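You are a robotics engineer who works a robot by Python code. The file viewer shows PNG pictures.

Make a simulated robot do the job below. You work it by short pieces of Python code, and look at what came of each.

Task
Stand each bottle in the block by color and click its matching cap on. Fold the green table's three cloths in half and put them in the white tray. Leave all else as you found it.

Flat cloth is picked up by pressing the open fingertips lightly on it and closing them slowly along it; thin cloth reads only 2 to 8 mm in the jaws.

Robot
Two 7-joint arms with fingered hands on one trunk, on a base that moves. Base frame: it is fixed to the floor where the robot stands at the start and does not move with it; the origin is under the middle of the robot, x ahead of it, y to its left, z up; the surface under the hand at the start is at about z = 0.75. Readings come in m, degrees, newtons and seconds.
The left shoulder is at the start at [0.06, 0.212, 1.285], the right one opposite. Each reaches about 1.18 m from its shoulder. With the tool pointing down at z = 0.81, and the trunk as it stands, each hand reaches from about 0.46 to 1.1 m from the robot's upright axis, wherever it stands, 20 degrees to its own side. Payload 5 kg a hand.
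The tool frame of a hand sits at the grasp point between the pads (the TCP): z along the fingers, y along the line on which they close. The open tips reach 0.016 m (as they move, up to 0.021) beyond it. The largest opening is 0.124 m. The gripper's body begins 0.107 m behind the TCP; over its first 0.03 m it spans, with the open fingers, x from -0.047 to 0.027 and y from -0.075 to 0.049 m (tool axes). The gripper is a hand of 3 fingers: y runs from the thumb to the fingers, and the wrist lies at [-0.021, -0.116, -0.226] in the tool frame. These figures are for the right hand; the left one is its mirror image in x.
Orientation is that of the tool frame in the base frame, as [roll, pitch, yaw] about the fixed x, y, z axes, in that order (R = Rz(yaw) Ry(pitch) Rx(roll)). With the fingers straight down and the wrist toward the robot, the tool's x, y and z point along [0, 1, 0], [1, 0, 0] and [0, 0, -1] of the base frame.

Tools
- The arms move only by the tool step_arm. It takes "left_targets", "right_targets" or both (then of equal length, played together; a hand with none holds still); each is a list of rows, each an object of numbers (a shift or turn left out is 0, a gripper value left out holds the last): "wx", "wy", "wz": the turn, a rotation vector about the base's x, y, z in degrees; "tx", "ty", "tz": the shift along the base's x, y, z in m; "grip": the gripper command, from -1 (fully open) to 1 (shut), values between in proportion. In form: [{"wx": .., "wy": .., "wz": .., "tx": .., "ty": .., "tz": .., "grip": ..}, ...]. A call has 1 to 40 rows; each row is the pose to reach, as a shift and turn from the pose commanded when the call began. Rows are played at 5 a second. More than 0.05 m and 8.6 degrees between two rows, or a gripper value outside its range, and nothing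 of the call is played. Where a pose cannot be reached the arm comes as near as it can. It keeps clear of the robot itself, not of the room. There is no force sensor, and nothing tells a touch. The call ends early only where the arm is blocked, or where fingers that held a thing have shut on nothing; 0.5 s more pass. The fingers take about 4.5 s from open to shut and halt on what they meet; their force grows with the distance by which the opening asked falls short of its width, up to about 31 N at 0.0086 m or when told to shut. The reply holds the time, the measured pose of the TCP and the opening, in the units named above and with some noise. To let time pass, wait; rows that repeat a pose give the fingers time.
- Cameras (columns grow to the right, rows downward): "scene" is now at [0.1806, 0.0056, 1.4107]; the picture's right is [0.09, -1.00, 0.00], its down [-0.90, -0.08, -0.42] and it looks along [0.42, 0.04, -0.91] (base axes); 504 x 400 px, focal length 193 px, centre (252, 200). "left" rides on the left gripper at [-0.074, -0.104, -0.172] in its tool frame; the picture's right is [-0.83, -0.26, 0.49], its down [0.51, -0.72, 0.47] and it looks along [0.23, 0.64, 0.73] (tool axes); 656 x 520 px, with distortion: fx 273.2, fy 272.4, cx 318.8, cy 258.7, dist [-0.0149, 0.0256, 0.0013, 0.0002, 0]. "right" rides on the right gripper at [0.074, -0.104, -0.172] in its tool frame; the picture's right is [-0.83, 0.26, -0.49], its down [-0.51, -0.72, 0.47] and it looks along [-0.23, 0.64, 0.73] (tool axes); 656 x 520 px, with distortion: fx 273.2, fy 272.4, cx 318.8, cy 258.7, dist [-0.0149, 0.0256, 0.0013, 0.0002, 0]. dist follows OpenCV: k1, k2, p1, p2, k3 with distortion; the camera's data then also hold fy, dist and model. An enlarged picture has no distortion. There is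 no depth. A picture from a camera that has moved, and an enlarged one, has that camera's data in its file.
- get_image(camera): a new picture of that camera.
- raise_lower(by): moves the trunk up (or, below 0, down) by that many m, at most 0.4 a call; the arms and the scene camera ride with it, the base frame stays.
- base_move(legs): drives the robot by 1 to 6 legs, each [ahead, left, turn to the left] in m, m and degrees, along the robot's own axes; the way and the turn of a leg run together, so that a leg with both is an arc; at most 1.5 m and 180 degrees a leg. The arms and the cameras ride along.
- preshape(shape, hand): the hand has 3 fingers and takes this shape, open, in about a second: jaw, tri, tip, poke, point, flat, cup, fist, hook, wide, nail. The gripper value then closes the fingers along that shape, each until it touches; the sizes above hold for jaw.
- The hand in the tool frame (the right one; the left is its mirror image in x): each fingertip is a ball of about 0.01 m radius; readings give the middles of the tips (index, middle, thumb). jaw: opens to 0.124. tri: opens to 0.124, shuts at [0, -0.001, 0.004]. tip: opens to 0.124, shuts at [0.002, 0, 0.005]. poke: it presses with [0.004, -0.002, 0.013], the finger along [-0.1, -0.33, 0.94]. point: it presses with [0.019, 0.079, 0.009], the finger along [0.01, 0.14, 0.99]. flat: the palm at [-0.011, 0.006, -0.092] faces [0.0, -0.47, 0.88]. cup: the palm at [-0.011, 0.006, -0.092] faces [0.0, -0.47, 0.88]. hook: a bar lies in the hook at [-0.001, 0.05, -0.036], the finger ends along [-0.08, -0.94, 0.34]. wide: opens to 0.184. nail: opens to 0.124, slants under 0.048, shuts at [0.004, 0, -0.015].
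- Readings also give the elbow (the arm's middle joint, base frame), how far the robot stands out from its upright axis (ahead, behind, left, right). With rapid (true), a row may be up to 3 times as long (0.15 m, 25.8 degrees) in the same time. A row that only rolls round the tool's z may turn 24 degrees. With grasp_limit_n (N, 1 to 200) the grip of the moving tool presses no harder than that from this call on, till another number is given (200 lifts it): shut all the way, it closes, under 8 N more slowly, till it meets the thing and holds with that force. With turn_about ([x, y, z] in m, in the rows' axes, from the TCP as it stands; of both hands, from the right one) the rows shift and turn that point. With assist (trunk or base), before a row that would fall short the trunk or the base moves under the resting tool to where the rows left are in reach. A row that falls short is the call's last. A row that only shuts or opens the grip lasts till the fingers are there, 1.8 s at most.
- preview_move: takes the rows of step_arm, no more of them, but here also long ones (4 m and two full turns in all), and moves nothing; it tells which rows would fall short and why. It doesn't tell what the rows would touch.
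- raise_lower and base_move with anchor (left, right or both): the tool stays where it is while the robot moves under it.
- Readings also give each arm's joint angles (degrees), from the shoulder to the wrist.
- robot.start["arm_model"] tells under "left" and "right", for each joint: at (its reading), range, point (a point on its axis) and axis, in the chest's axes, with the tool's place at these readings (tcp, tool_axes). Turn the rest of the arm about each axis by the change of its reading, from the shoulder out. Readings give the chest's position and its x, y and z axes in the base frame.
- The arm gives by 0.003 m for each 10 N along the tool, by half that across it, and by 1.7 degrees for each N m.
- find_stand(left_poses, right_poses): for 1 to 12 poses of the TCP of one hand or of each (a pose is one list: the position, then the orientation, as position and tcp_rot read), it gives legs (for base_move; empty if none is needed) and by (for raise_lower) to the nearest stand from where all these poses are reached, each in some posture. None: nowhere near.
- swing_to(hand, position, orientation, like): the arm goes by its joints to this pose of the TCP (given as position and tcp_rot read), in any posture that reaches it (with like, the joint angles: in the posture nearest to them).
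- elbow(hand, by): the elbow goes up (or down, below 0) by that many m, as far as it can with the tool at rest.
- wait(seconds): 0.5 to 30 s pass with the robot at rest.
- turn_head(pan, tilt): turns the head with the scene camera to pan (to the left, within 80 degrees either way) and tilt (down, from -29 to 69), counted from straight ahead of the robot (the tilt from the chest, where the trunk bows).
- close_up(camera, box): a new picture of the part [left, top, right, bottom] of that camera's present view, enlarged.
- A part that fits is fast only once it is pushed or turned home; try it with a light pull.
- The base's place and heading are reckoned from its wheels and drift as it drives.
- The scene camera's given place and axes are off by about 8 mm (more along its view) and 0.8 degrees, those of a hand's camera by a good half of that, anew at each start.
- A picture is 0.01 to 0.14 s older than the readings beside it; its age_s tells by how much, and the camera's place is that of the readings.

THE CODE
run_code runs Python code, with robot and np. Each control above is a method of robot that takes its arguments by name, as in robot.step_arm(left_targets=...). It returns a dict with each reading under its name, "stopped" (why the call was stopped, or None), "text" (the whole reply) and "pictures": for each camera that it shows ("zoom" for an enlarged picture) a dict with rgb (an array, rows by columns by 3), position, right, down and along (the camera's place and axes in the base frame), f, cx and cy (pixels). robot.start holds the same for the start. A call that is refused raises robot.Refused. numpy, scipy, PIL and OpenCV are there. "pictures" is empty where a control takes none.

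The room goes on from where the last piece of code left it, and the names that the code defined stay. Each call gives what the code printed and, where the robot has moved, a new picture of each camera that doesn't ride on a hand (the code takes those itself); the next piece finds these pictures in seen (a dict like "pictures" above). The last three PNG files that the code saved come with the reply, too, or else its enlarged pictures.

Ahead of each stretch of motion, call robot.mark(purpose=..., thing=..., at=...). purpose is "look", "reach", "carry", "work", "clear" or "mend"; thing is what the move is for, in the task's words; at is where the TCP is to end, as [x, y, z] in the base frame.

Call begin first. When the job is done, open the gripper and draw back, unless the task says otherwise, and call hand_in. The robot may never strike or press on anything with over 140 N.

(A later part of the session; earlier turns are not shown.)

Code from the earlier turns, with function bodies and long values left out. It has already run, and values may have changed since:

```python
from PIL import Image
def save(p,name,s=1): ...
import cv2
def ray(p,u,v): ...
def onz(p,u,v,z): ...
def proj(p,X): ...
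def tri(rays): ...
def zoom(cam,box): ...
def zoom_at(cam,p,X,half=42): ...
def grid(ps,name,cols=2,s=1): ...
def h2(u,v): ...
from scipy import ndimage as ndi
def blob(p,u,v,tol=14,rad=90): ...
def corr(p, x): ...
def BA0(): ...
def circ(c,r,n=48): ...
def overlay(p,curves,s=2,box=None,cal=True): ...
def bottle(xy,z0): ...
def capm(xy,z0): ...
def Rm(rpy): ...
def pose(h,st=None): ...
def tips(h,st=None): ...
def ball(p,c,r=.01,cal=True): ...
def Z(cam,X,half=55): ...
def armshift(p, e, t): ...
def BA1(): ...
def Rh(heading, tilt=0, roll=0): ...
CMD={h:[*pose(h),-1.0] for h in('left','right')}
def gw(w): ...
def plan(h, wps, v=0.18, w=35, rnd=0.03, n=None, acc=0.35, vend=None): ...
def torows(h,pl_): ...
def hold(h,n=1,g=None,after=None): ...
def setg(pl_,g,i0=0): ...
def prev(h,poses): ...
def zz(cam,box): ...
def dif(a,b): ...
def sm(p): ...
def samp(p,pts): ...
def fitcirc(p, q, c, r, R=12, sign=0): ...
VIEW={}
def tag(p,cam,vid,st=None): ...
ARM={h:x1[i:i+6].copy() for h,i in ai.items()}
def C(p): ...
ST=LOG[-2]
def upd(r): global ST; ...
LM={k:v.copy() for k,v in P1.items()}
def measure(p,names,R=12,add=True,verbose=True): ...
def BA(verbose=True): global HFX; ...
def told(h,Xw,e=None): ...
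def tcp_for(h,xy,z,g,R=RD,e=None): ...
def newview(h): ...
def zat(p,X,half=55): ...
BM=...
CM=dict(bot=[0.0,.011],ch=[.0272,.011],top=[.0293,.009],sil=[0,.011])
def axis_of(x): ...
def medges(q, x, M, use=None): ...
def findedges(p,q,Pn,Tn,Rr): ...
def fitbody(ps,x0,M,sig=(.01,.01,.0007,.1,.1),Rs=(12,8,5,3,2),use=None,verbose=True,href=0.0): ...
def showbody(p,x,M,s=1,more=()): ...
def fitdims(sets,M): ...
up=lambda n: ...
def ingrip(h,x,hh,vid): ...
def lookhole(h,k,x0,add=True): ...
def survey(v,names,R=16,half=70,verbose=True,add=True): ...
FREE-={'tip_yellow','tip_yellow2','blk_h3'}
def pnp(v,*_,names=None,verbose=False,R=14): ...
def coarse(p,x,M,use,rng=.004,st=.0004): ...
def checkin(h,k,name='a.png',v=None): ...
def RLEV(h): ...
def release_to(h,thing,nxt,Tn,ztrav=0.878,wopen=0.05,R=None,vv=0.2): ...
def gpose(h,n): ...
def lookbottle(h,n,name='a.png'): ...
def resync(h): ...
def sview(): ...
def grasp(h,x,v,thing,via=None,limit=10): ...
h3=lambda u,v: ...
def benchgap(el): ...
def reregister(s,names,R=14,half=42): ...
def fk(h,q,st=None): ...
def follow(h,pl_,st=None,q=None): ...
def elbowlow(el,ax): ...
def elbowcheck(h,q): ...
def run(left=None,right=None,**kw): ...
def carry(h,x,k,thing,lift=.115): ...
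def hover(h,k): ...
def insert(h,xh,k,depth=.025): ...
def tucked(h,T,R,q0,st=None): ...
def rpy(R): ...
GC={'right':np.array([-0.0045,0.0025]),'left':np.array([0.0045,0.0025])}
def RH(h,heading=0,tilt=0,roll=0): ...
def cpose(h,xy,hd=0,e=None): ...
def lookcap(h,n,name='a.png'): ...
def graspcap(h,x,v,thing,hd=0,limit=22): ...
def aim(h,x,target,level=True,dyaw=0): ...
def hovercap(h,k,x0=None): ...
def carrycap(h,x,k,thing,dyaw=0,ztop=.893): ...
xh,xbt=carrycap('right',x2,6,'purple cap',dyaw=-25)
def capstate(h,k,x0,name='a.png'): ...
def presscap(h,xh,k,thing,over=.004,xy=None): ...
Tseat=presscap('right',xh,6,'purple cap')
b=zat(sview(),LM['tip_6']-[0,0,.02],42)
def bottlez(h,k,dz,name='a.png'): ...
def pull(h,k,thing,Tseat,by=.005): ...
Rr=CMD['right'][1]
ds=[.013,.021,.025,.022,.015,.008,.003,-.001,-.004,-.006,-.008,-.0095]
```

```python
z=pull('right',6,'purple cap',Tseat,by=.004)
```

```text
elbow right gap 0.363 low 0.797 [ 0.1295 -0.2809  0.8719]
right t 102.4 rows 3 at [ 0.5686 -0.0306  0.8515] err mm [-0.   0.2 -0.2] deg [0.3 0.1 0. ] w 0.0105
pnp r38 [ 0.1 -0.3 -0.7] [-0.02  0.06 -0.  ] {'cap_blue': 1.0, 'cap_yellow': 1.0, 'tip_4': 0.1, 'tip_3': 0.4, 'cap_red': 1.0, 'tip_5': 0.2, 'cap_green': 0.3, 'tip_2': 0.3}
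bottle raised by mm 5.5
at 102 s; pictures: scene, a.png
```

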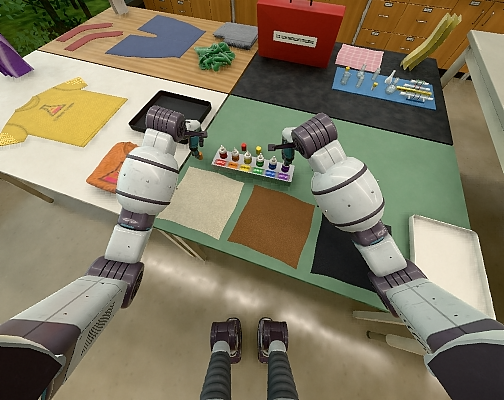

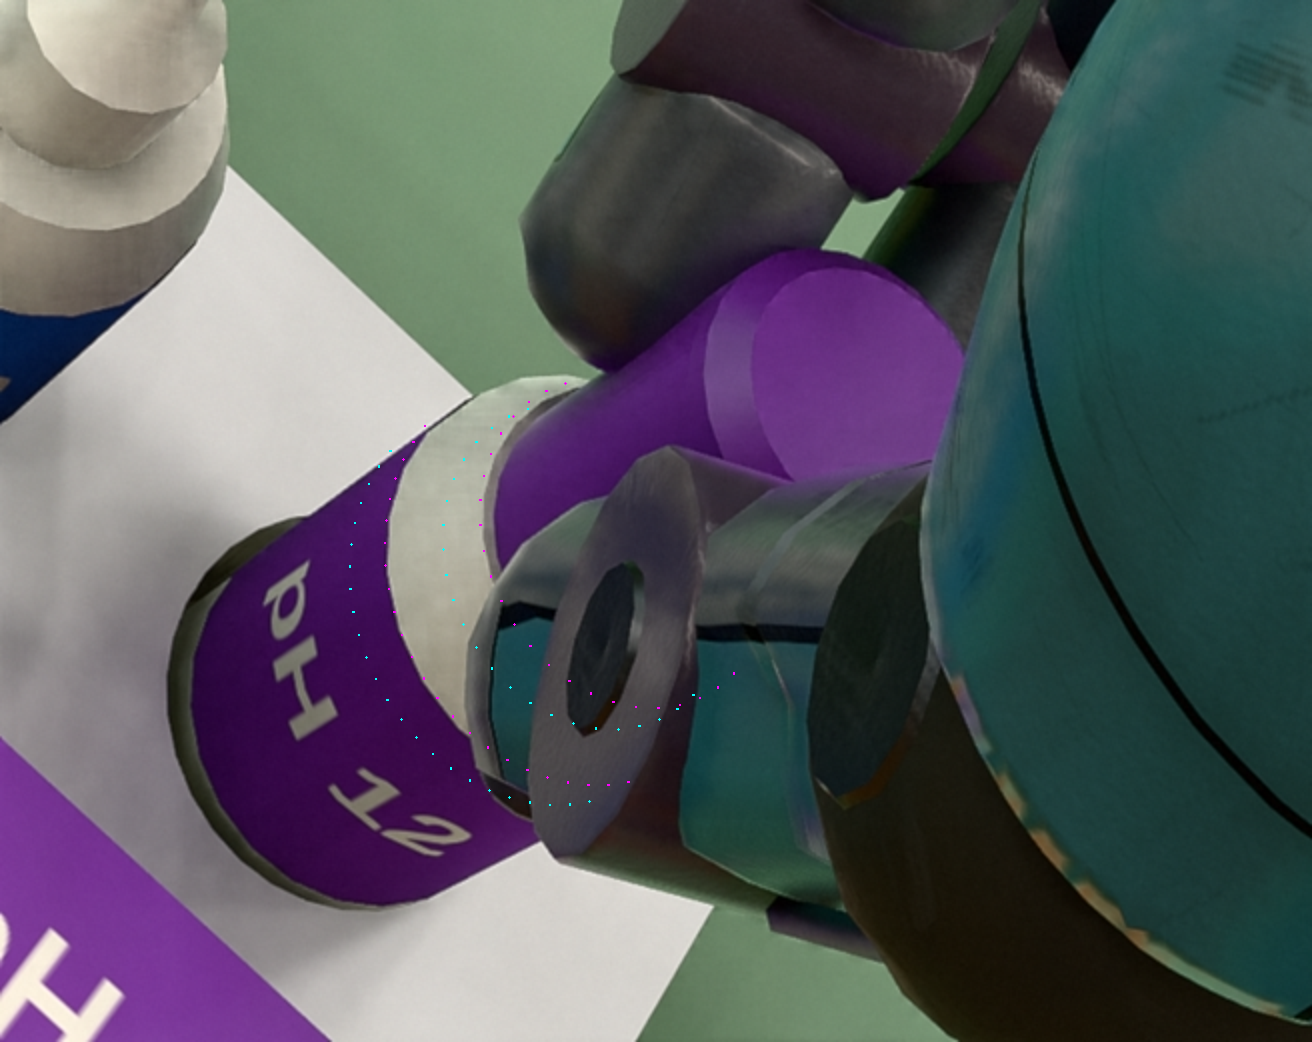

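```python
def setback(h,k,thing,z):
    p0,R0,_=CMD[h]; P=p0-[0,0,z]
    robot.mark(purpose='clear',thing=thing,at=[P[0],P[1],0.885])
    q=plan(h,[P],n=2); run(**{h:q+hold(h,1,gw(.038),after=q)},quiet=True)
    FREE.discard('tip_%d'%k)
def tocap(h,n,thing,hd=0,zt=.886):
    p0,R0,_=CMD[h]; T=cpose(h,LM[n],hd)
    robot.mark(purpose='reach',thing=thing,at=T.tolist())
    q=plan(h,[(np.r_[p0[:2],zt+.008],R0),(np.r_[T[:2],zt],RH(h,hd)),np.r_[T[:2],T[2]+.028]],v=.18,rnd=.025)
    run(**{h:q}); return lookcap(h,n)
setback('right',6,'purple cap',z)
xc,v=tocap('right','cap_blue','blue cap')
b=zat(sview(),LM['tip_6']-[0,0,.02],42); save(b,'b.png',2)
```

```text
elbow right gap 0.364 low 0.797 [ 0.1273 -0.281   0.87  ]
  elbow right gap 0.291 low 0.799 [ 0.0865 -0.3436  0.8874]
right t 106.8 rows 10 at [ 0.5928 -0.1656  0.8021] err mm [-0.5 -0.3  0.4] deg [-0.2 -0.1  0.2] w 0.036
pnp r39 [-0.  -0.3 -0.6] [-0.06  0.03  0.01] {'cap_yellow': 1.3, 'tip_5': 0.1, 'cap_green': 0.1, 'cap_red': 1.1}
base [ 0.5947 -0.1704  0.7488] tilt deg [-0.11 -0.05] inliers 72 of 73 rms 0.38
vs map mm [-0.0119 -0.0319]
at 107 s; pictures: scene, a.png, b.png
```

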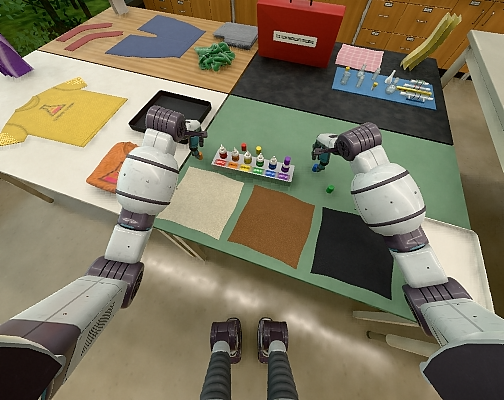

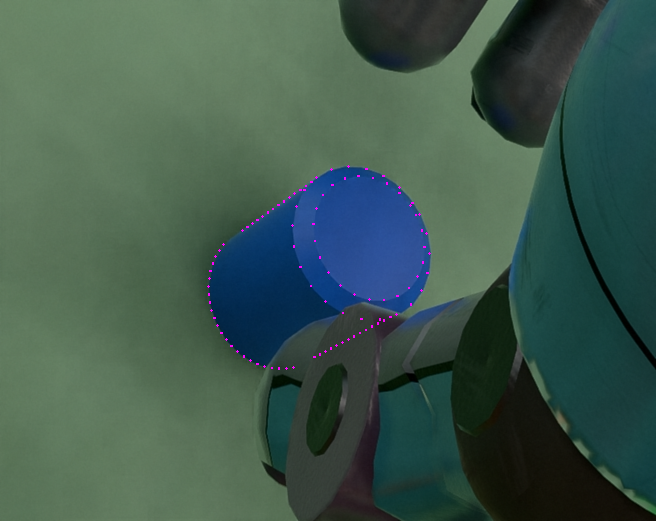

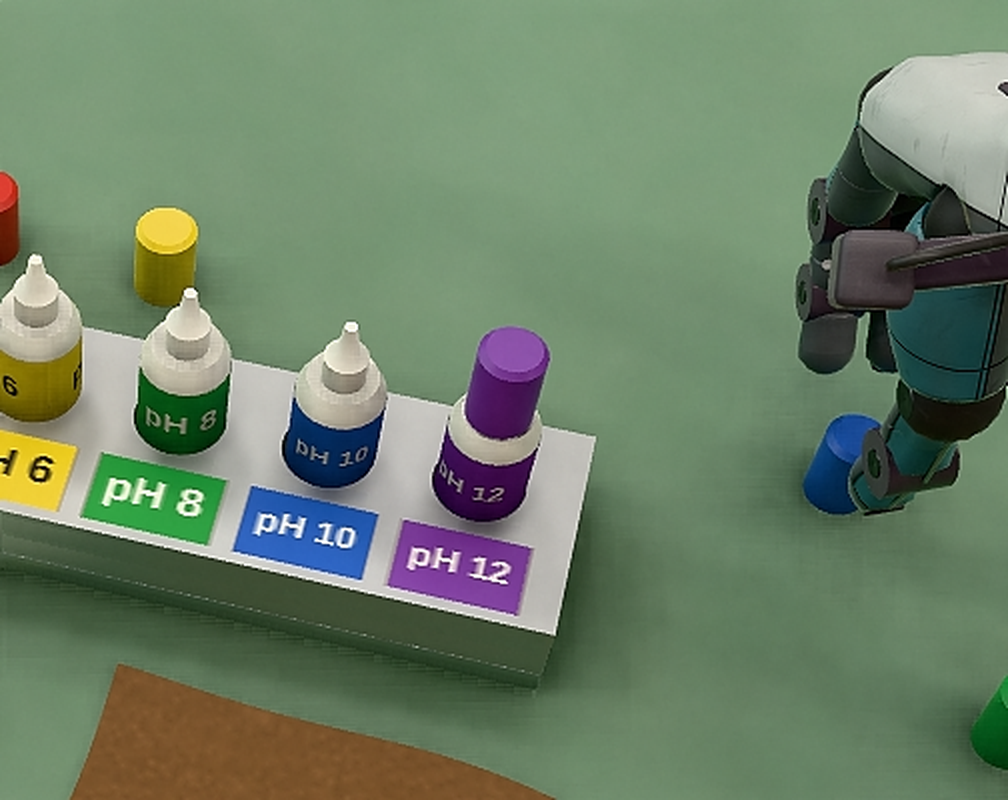

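```python
FREE.discard('cap_blue')
x2=graspcap('right',xc,v,'blue cap',0,limit=31)
assert 0.006<ST['right_grip_width']<0.018 and np.abs(x2[3:]).max()<.12
xh,xbt=carrycap('right',x2,5,'blue cap')
```

```text
elbow right gap 0.291 low 0.807 [ 0.0781 -0.3403  0.8825]
right t 107.9 rows 3 at [ 0.5936 -0.165   0.7738] err mm [0.  0.4 0.1] deg [-0.2 -0.1  0.2] w 0.036
right t 109.6 rows 1 at [ 0.5936 -0.165   0.7739] err mm [0.  0.4 0.2] deg [-0.2 -0.1  0.2] w 0.0095
pnp r40 [ 0.1 -0.4 -0.5] [-0.09 -0.04 -0.04] {'cap_yellow': 0.3, 'tip_5': 0.2, 'cap_green': 0.1}
base [ 0.5964 -0.1686  0.7485] tilt deg [ 2.69 -2.42] inliers 20 of 30 rms 0.34
in grip [-0.0033  0.0048  0.0051] [[0.0114, 0.0056, 0.0016], [-0.0159, 0.0168, 0.0059], [0.0003, -0.0145, 0.001]]
  elbow right gap 0.291 low 0.801 [ 0.1642 -0.2482  0.8735]
right t 112.6 rows 13 at [0.581  0.0177 0.8726] err mm [ 0.2  0.1 -0.3] deg [-0.1  0.2  0.2] w 0.0068
pnp r41 [-0.  -0.4 -0.6] [-0.03  0.06  0.02] {'cap_yellow': 0.8, 'tip_3': 0.3, 'cap_red': 1.3, 'tip_4': 0.2, 'tip_2': 0.1}
base [0.5834 0.0165 0.8481] tilt deg [ 0.51 -0.18] inliers 23 of 29 rms 0.53
base [0.5845 0.0131 0.7587] tilt deg [ 0.06 -0.07] inliers 93 of 103 rms 0.46
in grip [-0.0003  0.0039  0.0048] cap to tip mm [-1.27    3.5339  4.1197] bottle seen vs map [-0.1955  0.1313]
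at 113 s; pictures: scene, a.png
```

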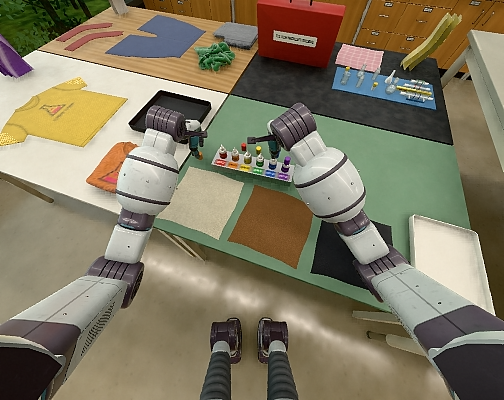

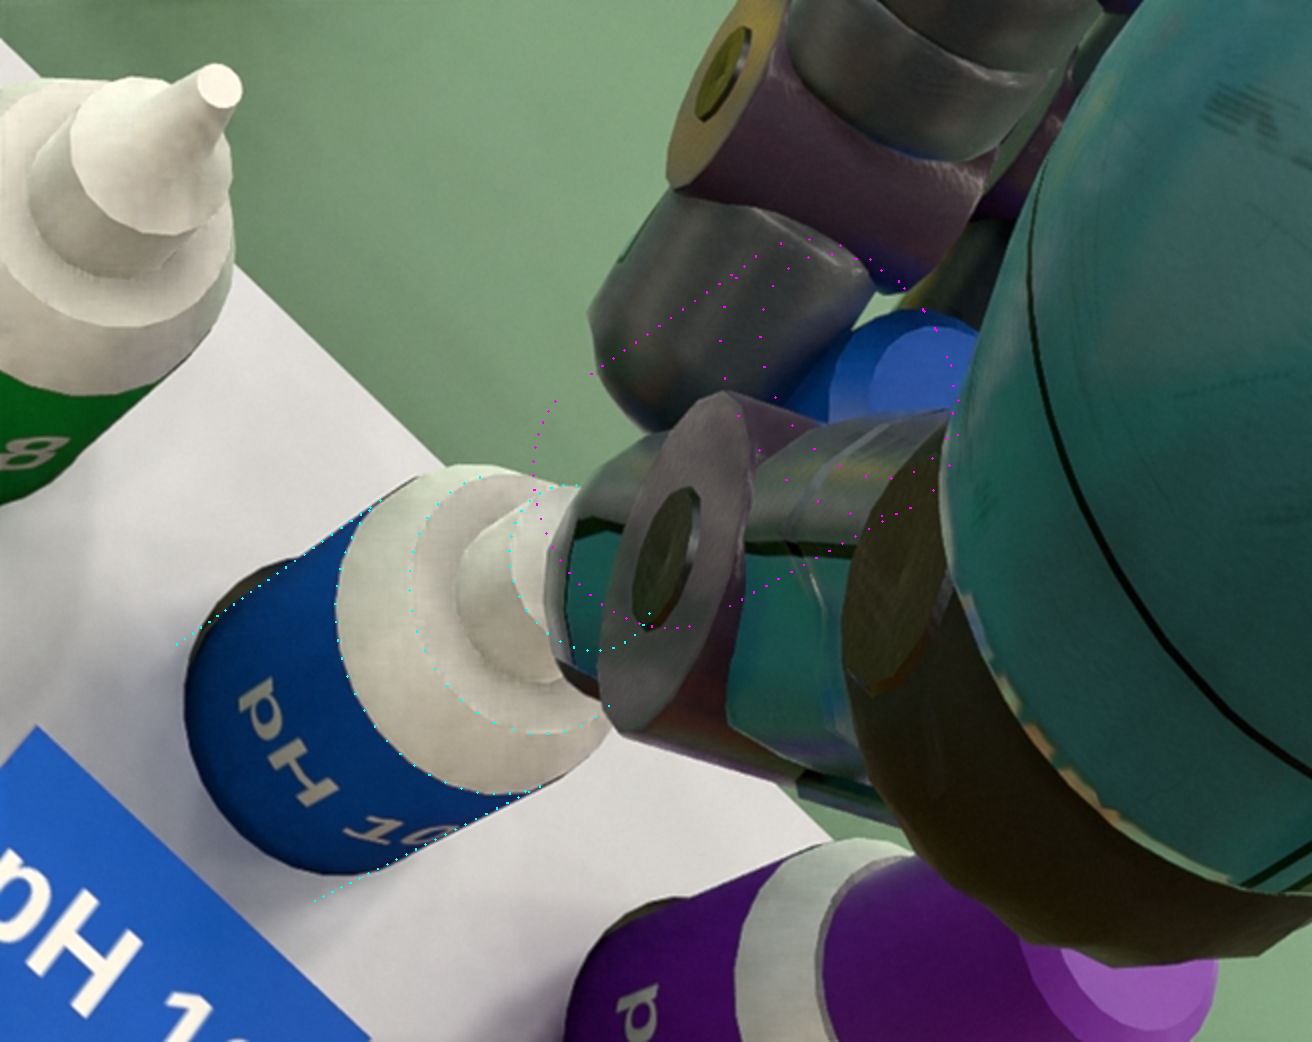

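```python
print(ST['right_fingertips'],ST['right_tcp_rot'])
X=LM['tip_5']+[0,0,.015]
s=sview(); b=zat(s,X,42); save(b,'b.png',2)
vl=newview('left'); pnp(vl); print(proj(C(vl),X)); save(vl,'l.png',1)
vr=newview('right'); pnp(vr); a=zat(vr,X,55); save(a,'a.png',2)
```

```text
[[0.0081, 0.0063, 0.0042], [-0.0164, 0.0145, 0.0053], [0.0028, -0.0132, 0.004]] [177.3, 2.5, 90.4]
pnp l42 [ 0.7 -0.1 -0.6] [-0.01 -0.03  0.32] {'cap_yellow': 0.7, 'cap_red': 0.9, 'tip_2': 0.1}
[24211.5763 -7962.9365]
pnp r43 [-0.  -0.4 -0.6] [-0.02  0.05  0.03] {'cap_yellow': 0.6, 'cap_red': 0.7, 'tip_3': 0.3, 'tip_4': 0.2, 'tip_2': 0.1}
at 113 s; pictures: b.png, l.png, a.png
```

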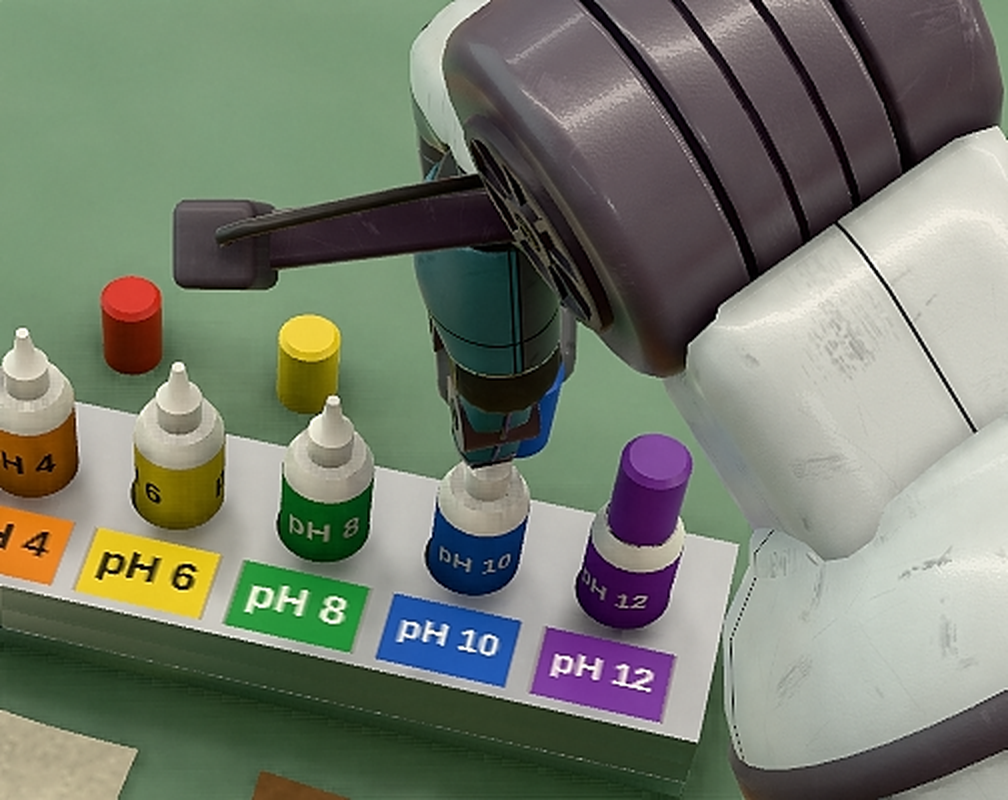

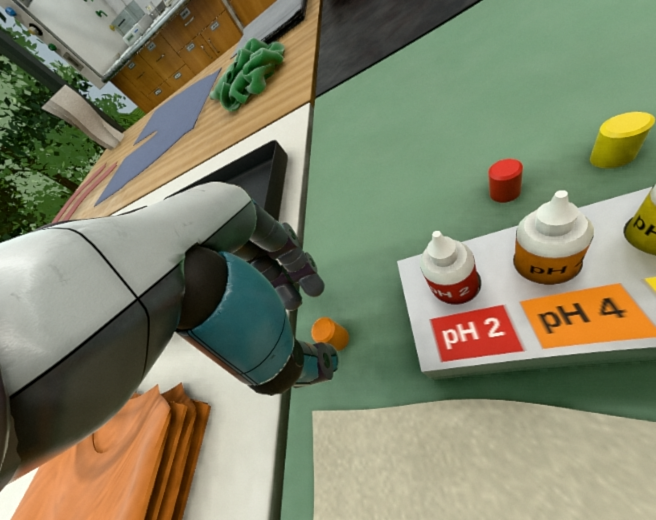

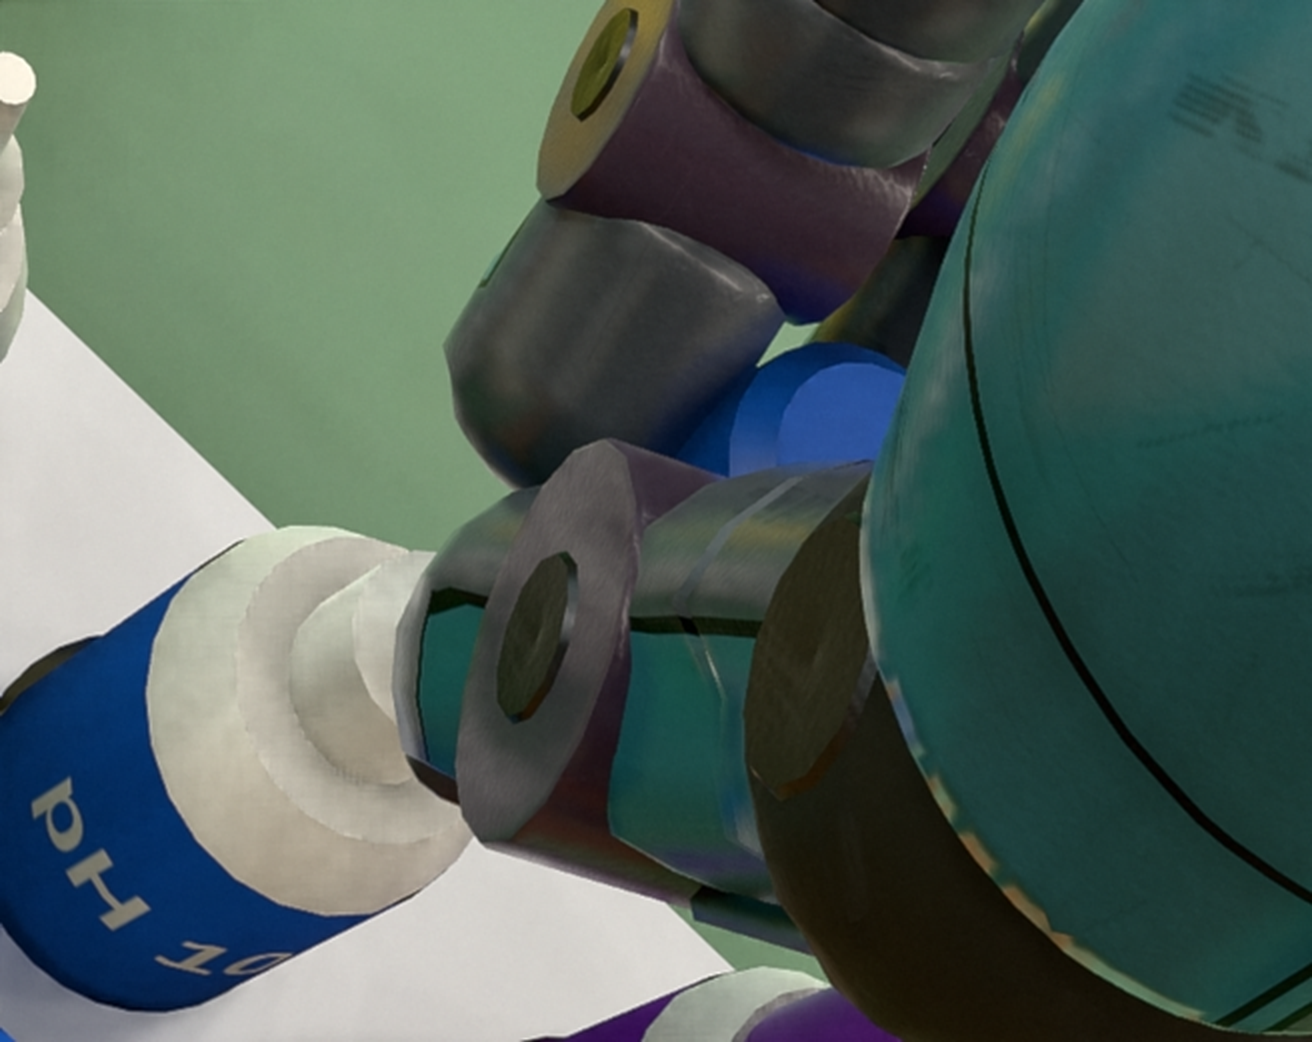

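```python
def colormask(p,kind):
    im=p['rgb'].astype(float); r,g,b_=im[...,0],im[...,1],im[...,2]
    m={'blue':(b_>1.35*g)&(b_>2*r)&(b_>50)}[kind]
    return m
def setmask(p,kind,poly=None,dil=3):
    m=colormask(p,kind)
    if poly is not None:
        mm=np.zeros(m.shape,np.uint8); cv2.fillPoly(mm,[np.array(poly,np.int32)],1); m&=mm>0
    p['mask']=~ndi.binary_dilation(m,iterations=dil)
setmask(a,'blue',[(345,205),(380,160),(450,160),(445,195),(438,226),(362,232)])
setmask(b,'blue',[(262,222),(272,205),(278,180),(290,180),(290,235),(262,235)],2)
t,R=pose('right'); t=t+ARM['right'][:3]
x0=np.r_[t+R@[-.0115,-.002,.023],0,0]
x0=coarse(a,x0,CM,['top','ch'],rng=.004)
xh=fitbody([a,b],x0,CM,sig=(.005,.005,.0015,.05,.05),Rs=(8,6,4,3,2))
print('in grip',ingrip('right',xh,.018,a['vid']),'cap to tip mm',(xh[:3]-LM['tip_5'])*1000)
Image.fromarray(showbody(a,xh,CM,2)).save('a.png'); Image.fromarray(showbody(b,xh,CM,5)[750:1350,1000:1700]).save('b.png')
```

```text
base [0.5832 0.0074 0.8483] tilt deg [-0.79 -1.95] inliers 41 of 44 rms 0.28
in grip [-0.01    0.0033  0.0049] cap to tip mm [-1.4489 -5.6374  4.4074]
at 113 s; pictures: a.png, b.png
```

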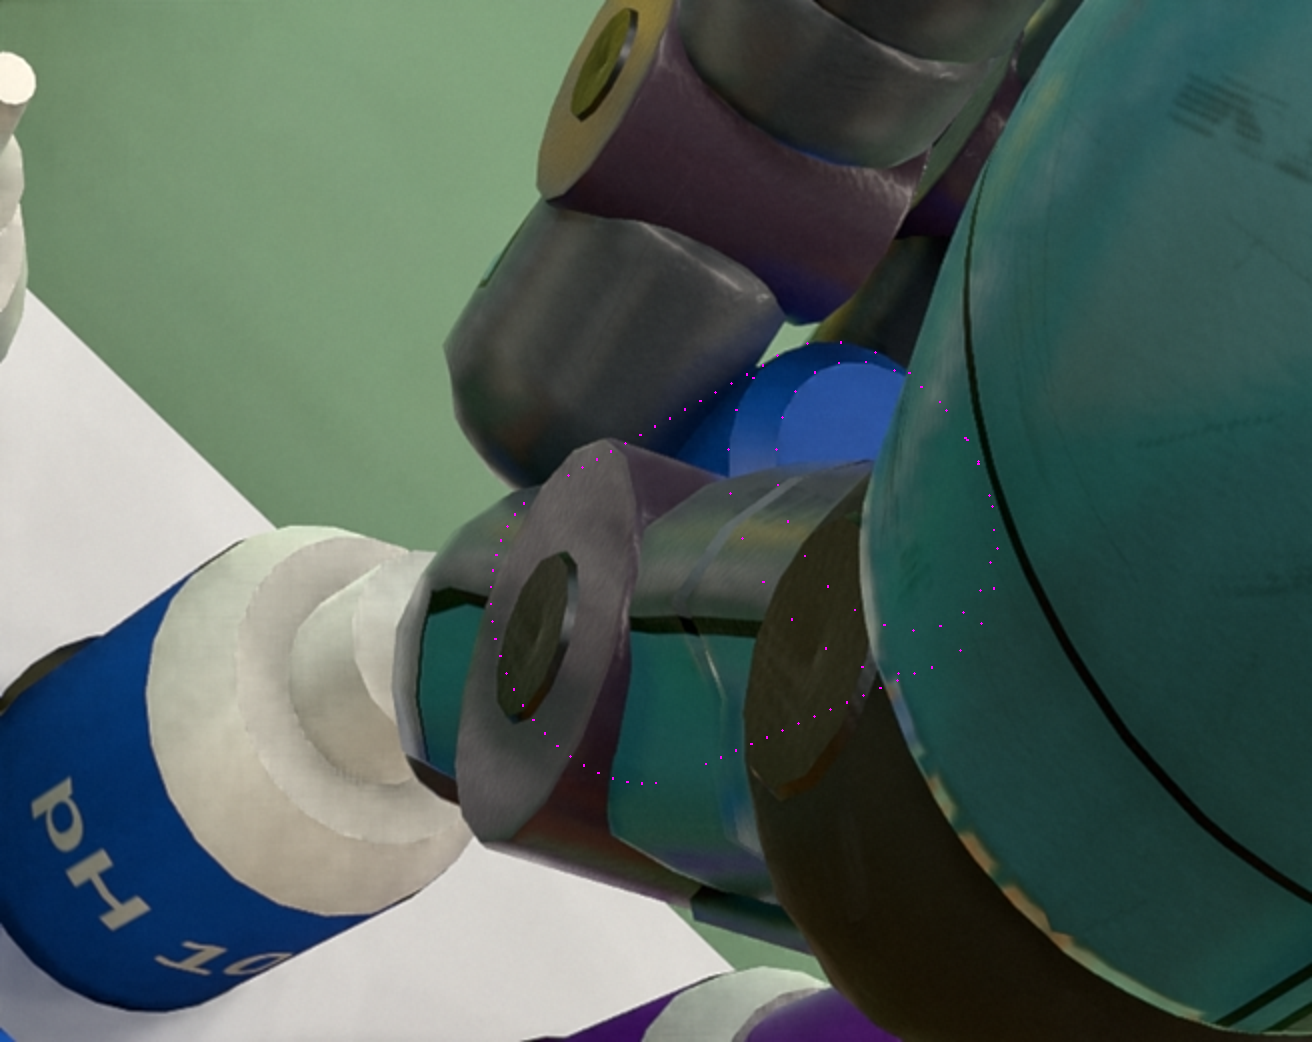

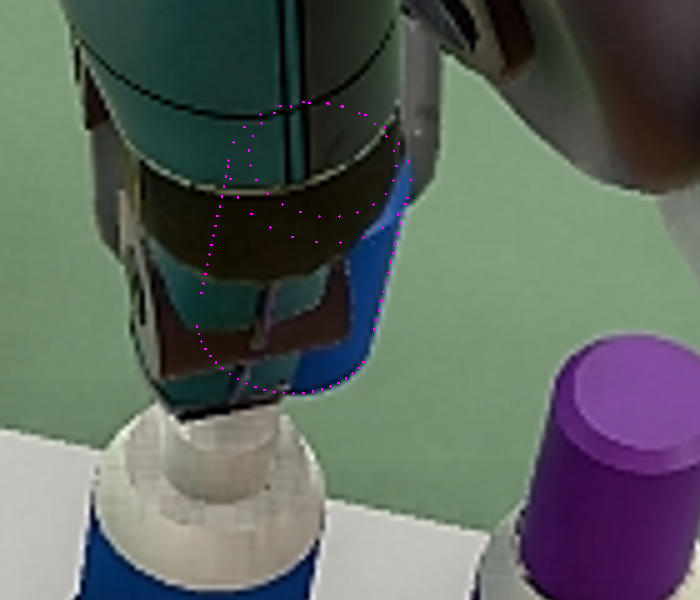

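```python
X=LM['tip_5']; T1,R1=aim('right',xh,X+[0,0,.003])
robot.mark(purpose='mend',thing='blue cap',at=(T1-[0,0,.026]).tolist())
q=[[(T1+CMD['right'][0])/2+[0,0,.0005],R1,1.0]]+[[T1-[0,0,d],R1,1.0] for d in (0,.005,.011,.017,.022,.025,.026)]
run(right=q,grasp_limit_n=15); print(ST['right_fingertips'])
vr=newview('right'); pnp(vr); a=zat(vr,X-[0,0,.012],55); b=zat(sview(),X,42)
x=np.r_[X-[0,0,.0235],0,0]
Image.fromarray(showbody(a,x,CM,2)).save('a.png'); Image.fromarray(showbody(b,x,CM,2)).save('b.png')
```

```text
elbow right gap 0.411 low 0.798 [ 0.1616 -0.2427  0.8699]
right t 114.5 rows 8 at [0.5826 0.0241 0.8461] err mm [-0.2 -0.   1.2] deg [-0.1 -0.1  0.1] w 0.0071
[[0.0095, 0.0059, 0.0041], [-0.0149, 0.0173, 0.0062], [0.0012, -0.0149, 0.0034]]
pnp r44 [ 0.  -0.1 -0.5] [-0.04  0.04  0.03] {'cap_yellow': 1.1, 'tip_3': 0.3, 'tip_4': 0.2, 'cap_red': 1.2, 'tip_2': 0.1}
at 115 s; pictures: scene, a.png, b.png
```

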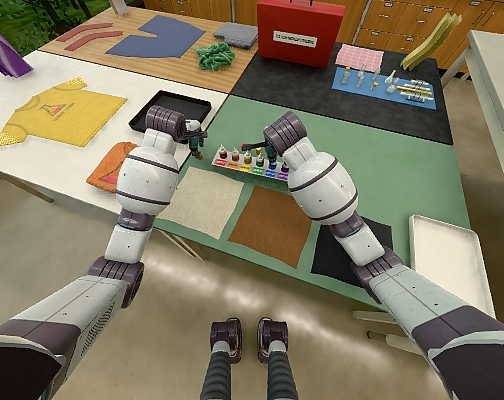

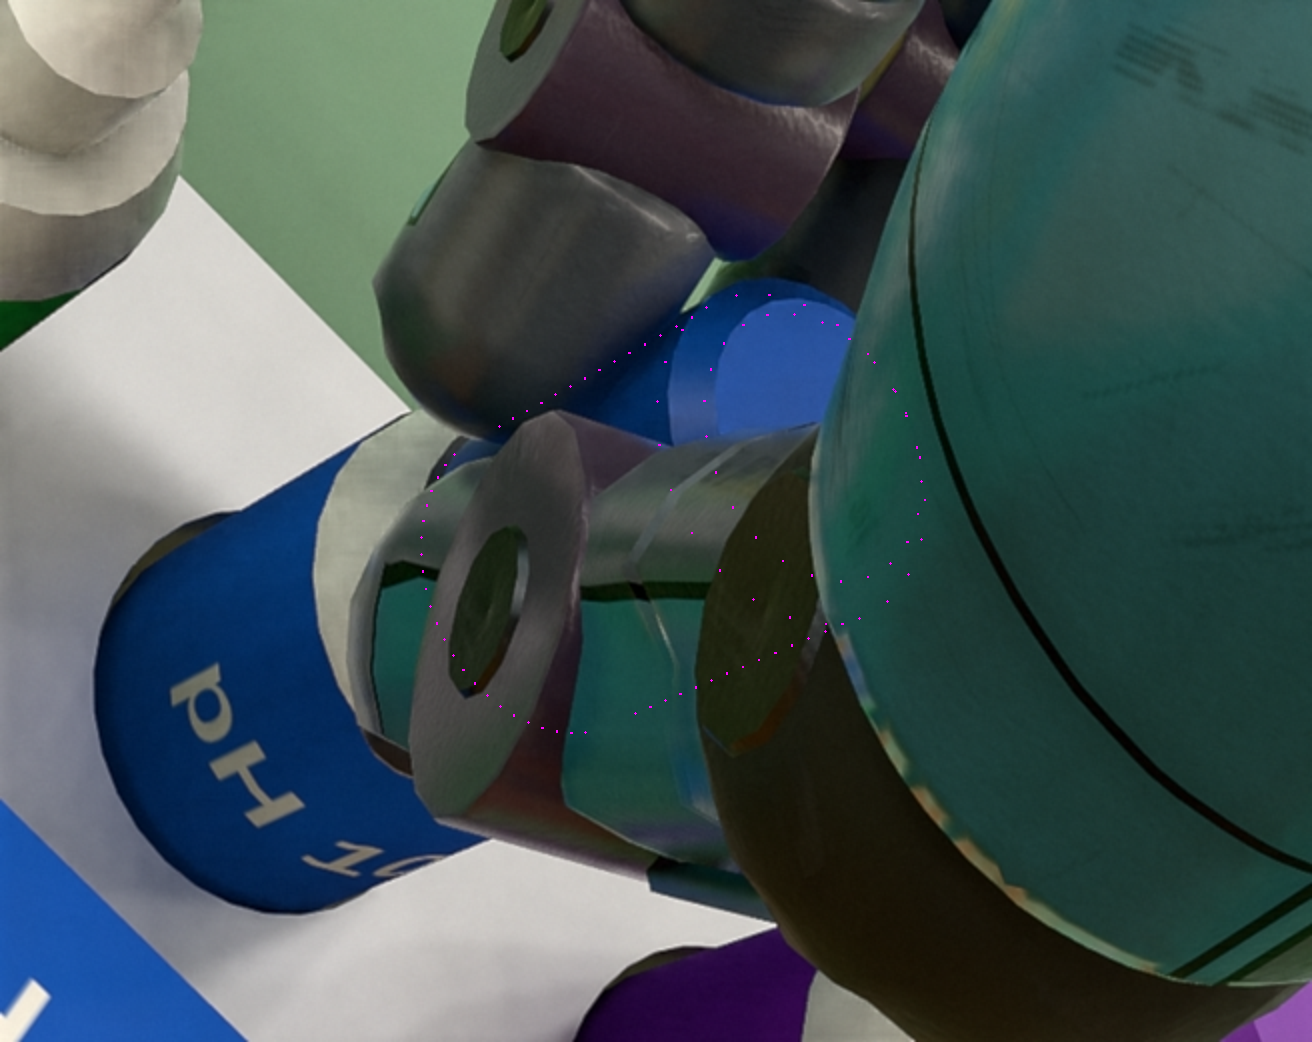

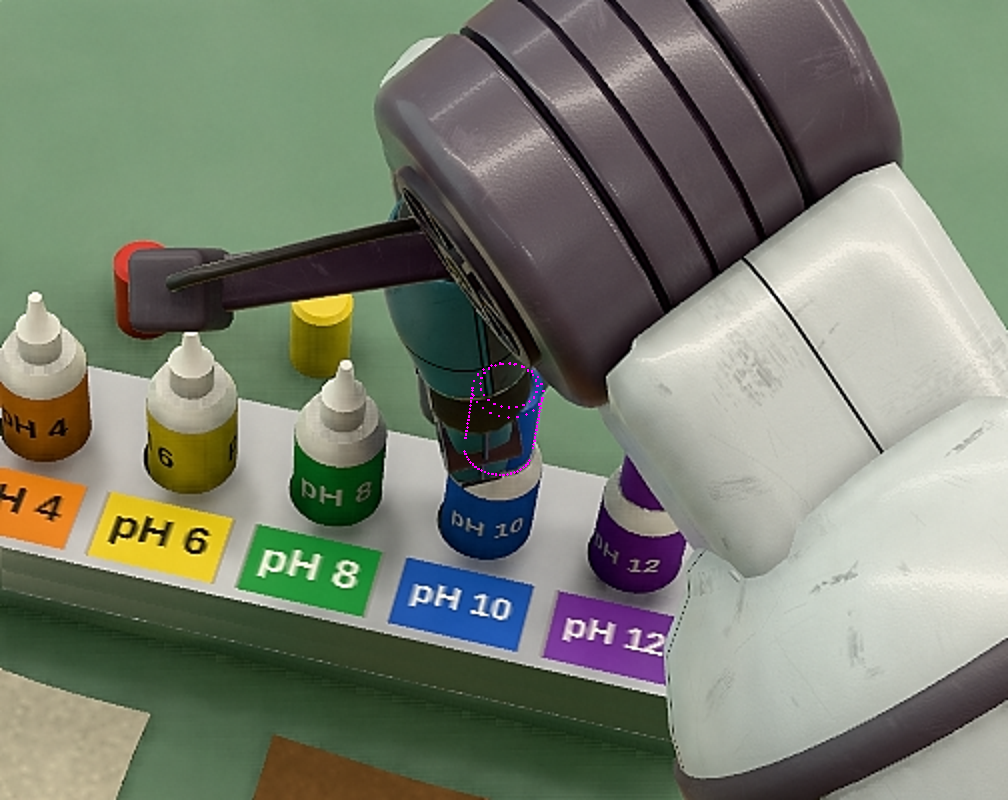

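```python
GC['right']=np.array([-0.0042,0.0028])
e=ARM['right']+VIEW[vr['vid']]['e']
Ts=tcp_for('right',LM['tip_5'][:2]+[.0004,0],X[2]-.0235+.0228,GC['right'],e=e); print(Ts)
robot.mark(purpose='mend',thing='blue cap',at=Ts.tolist())
q=hold('right',1,gw(.032))+plan('right',[(Ts,RH('right'))],n=2); run(right=q)
run(right=hold('right',1,1.0),grasp_limit_n=20); print(ST['right_fingertips'])
xs,a1=capstate('right',5,np.r_[LM['tip_5']-[0,0,.0235],0,0])
```

```text
[0.5836 0.0176 0.8454]
  elbow right gap 0.407 low 0.796 [ 0.1551 -0.2449  0.8682]
right t 116.6 rows 3 at [0.5839 0.0175 0.8454] err mm [ 0.3 -0.1 -0. ] deg [-0.1  0.2  0.1] w 0.0326
right t 118.5 rows 1 at [0.5839 0.0177 0.8455] err mm [0.3 0.1 0.1] deg [-0.2  0.1  0.1] w 0.0122
[[0.0082, 0.0124, 0.0042], [-0.0162, 0.014, 0.0053], [0.0014, -0.0177, 0.0046]]
pnp r45 [ 0.2 -0.4 -0.5] [-0.04  0.05  0.02] {'cap_yellow': 0.9, 'tip_3': 0.4, 'tip_4': 0.2, 'cap_red': 1.3, 'tip_2': 0.1}
base [0.5859 0.0118 0.8208] tilt deg [ 0.64 -1.26] inliers 54 of 68 rms 0.48
cap bottom vs tip mm [  1.2505  -1.1687 -23.1227] in grip [-0.0055  0.0037  0.0045]
at 119 s; pictures: scene, a.png
```

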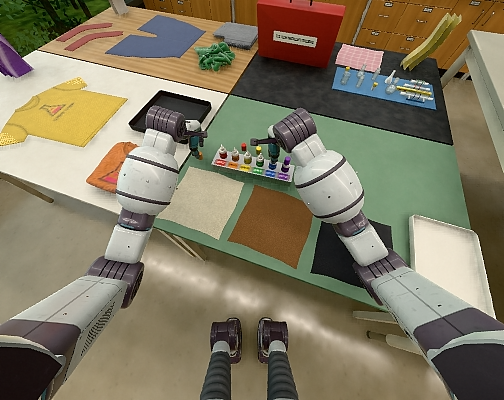

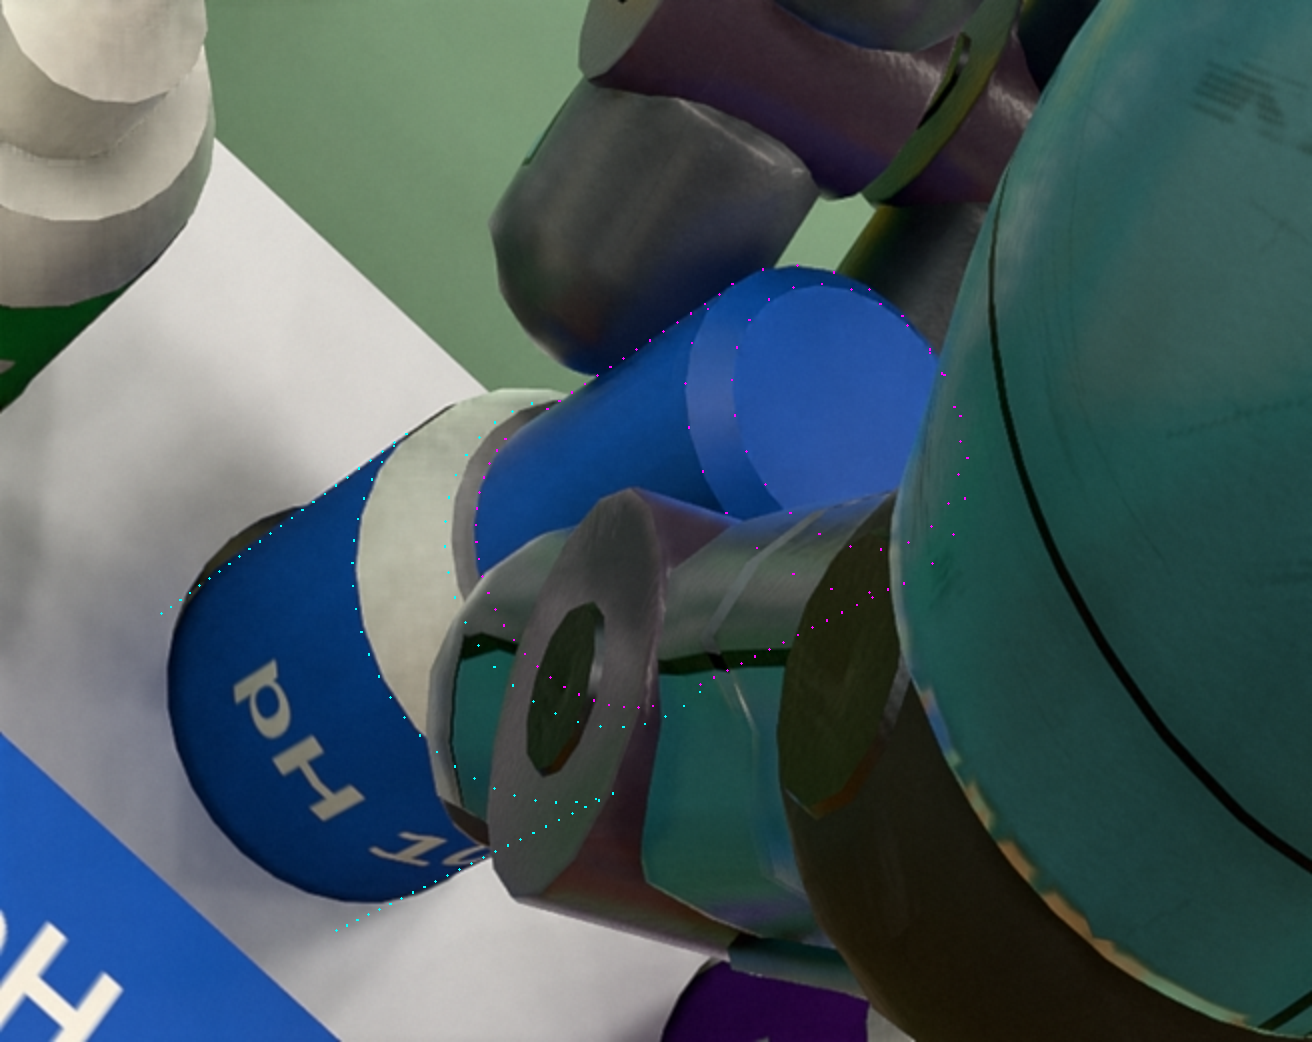

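```python
Rr=CMD['right'][1]; Ts=Ts+[-.0005,.0005,0]
robot.mark(purpose='work',thing='blue cap',at=Ts.tolist())
run(right=[[Ts+[0,0,d],Rr,None] for d in (-.002,-.004,-.006,-.0075)]); print(ST['right_fingertips'])
z=pull('right',5,'blue cap',Ts,by=.005)
```

```text
elbow right gap 0.404 low 0.796 [ 0.1523 -0.2472  0.8677]
right t 119.7 rows 4 at [0.583  0.0188 0.844 ] err mm [-0.1  0.7  6.1] deg [-0.1 -0.1  0.1] w 0.0122
[[0.0088, 0.0121, 0.0043], [-0.0162, 0.014, 0.0053], [0.0012, -0.0173, 0.0029]]
  elbow right gap 0.405 low 0.797 [ 0.1574 -0.246   0.8706]
right t 120.8 rows 3 at [0.583  0.0178 0.851 ] err mm [-0.1 -0.3  0.6] deg [-0.1  0.1  0.1] w 0.0102
pnp r46 [ 0.1 -0.3 -0.6] [-0.02  0.02  0.04] {'cap_yellow': 0.7, 'tip_3': 0.3, 'cap_red': 0.5, 'tip_4': 0.2, 'tip_2': 0.2}
bottle raised by mm 5.0
at 121 s; pictures: scene, a.png
```

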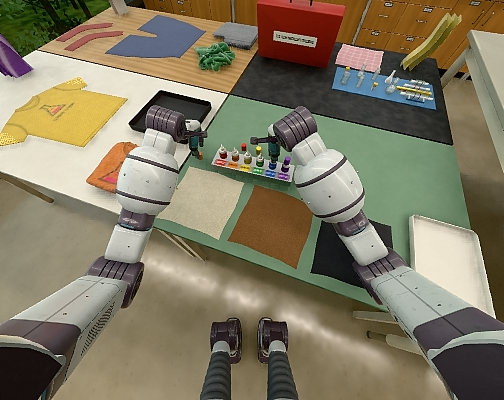

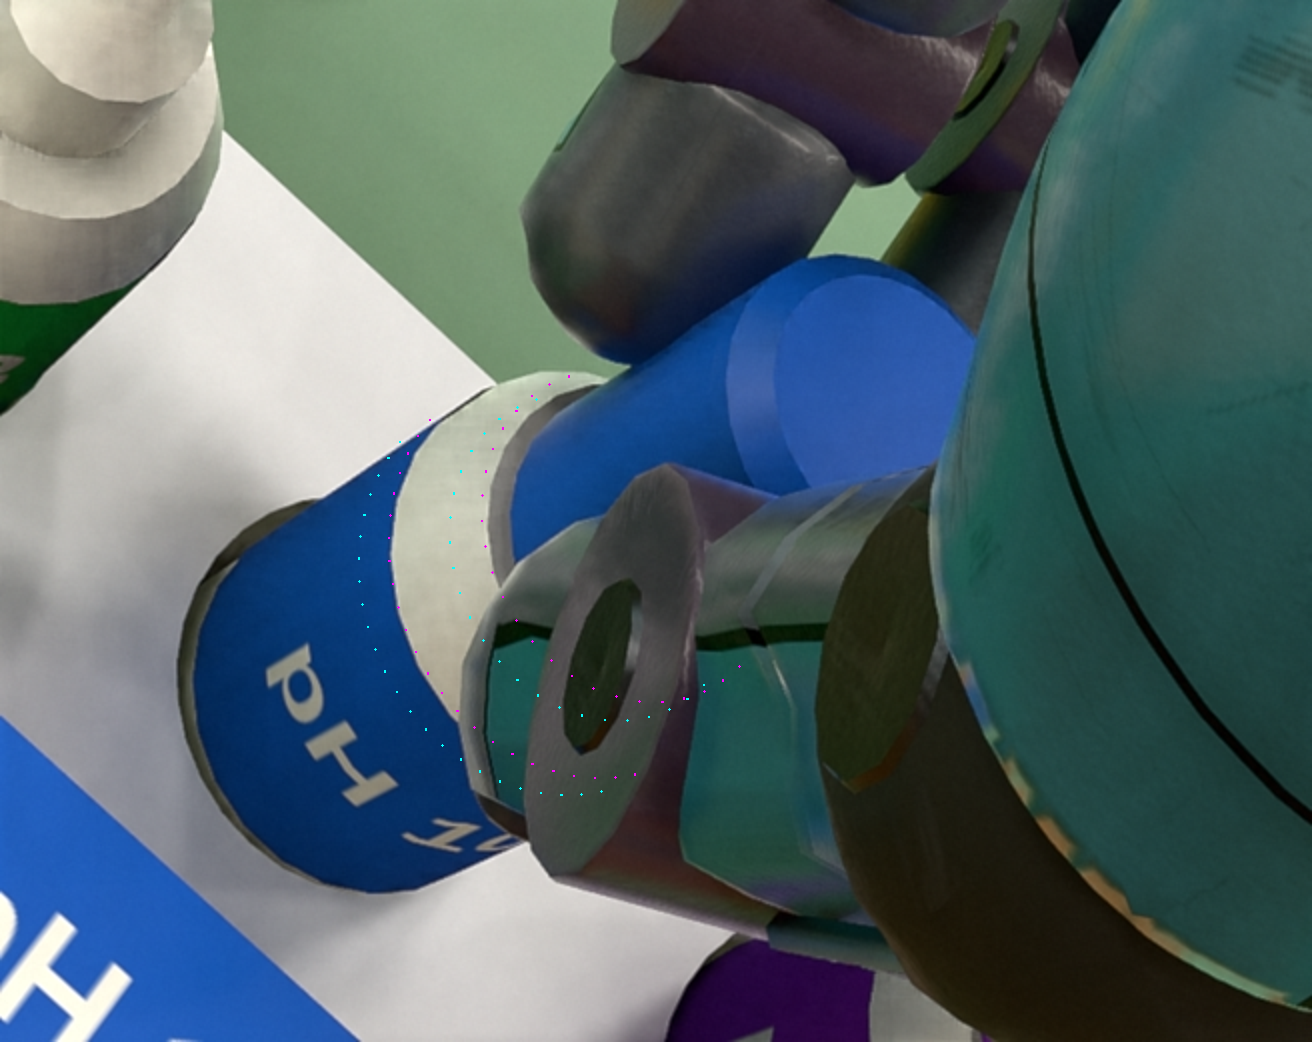

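```python
X=LM['tip_5']; vr=newview('right'); pnp(vr); a=zat(vr,X-[0,0,.02],60); b=zat(sview(),X-[0,0,.02],42)
xb=fitbody([a,b],np.r_[X-[0,0,.0803],0,0],BM,sig=(.002,.002,.002,.03,.03),use=['l0','l1','sh','sil'],Rs=(6,4,3,2))
xc_=coarse(a,np.r_[X-[0,0,.018],0,0],CM,None,.003); xc_=fitbody([a],xc_,CM,sig=(.002,.002,.001,.04,.04),Rs=(4,3,2))
print('bottle base vs hole',(xb[:3]-LM['blk_h5'])*1000,'at rim',(xb[:3]+axis_of(xb)*.018-LM['blk_h5'])*1000)
print('cap base vs shoulder centre',(xc_[:3]-(xb[:3]+axis_of(xb)*.0615))*1000)
Image.fromarray(overlay(a,[medges(C(a),xc_,CM)[0],(medges(C(a),xb,BM,['l0','l1','sh','sil'])[0],(0,255,255)),(circ(LM['blk_h5'],.016),(255,255,0))],2)).save('a.png')
Image.fromarray(overlay(b,[(medges(C(b),xb,BM,['l0','l1','sh','sil'])[0],(0,255,255))],4)[500:1300,600:1600]).save('b.png')
```

```text
pnp r47 [ 0.1 -0.3 -0.6] [-0.02  0.02  0.04] {'cap_yellow': 0.7, 'cap_red': 0.5, 'tip_3': 0.3, 'tip_4': 0.2, 'tip_2': 0.2}
base [0.5832 0.0145 0.7641] tilt deg [ 0.39 -1.72] inliers 158 of 199 rms 0.39
base [0.5848 0.0116 0.826 ] tilt deg [ 0.19 -1.7 ] inliers 50 of 57 rms 0.46
bottle base vs hole [ -1.5111   0.4869 -17.498 ] at rim [-1.3873 -0.0533  0.4934]
cap base vs shoulder centre [ 1.2221 -1.0012  0.3824]
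at 121 s; pictures: a.png, b.png
```

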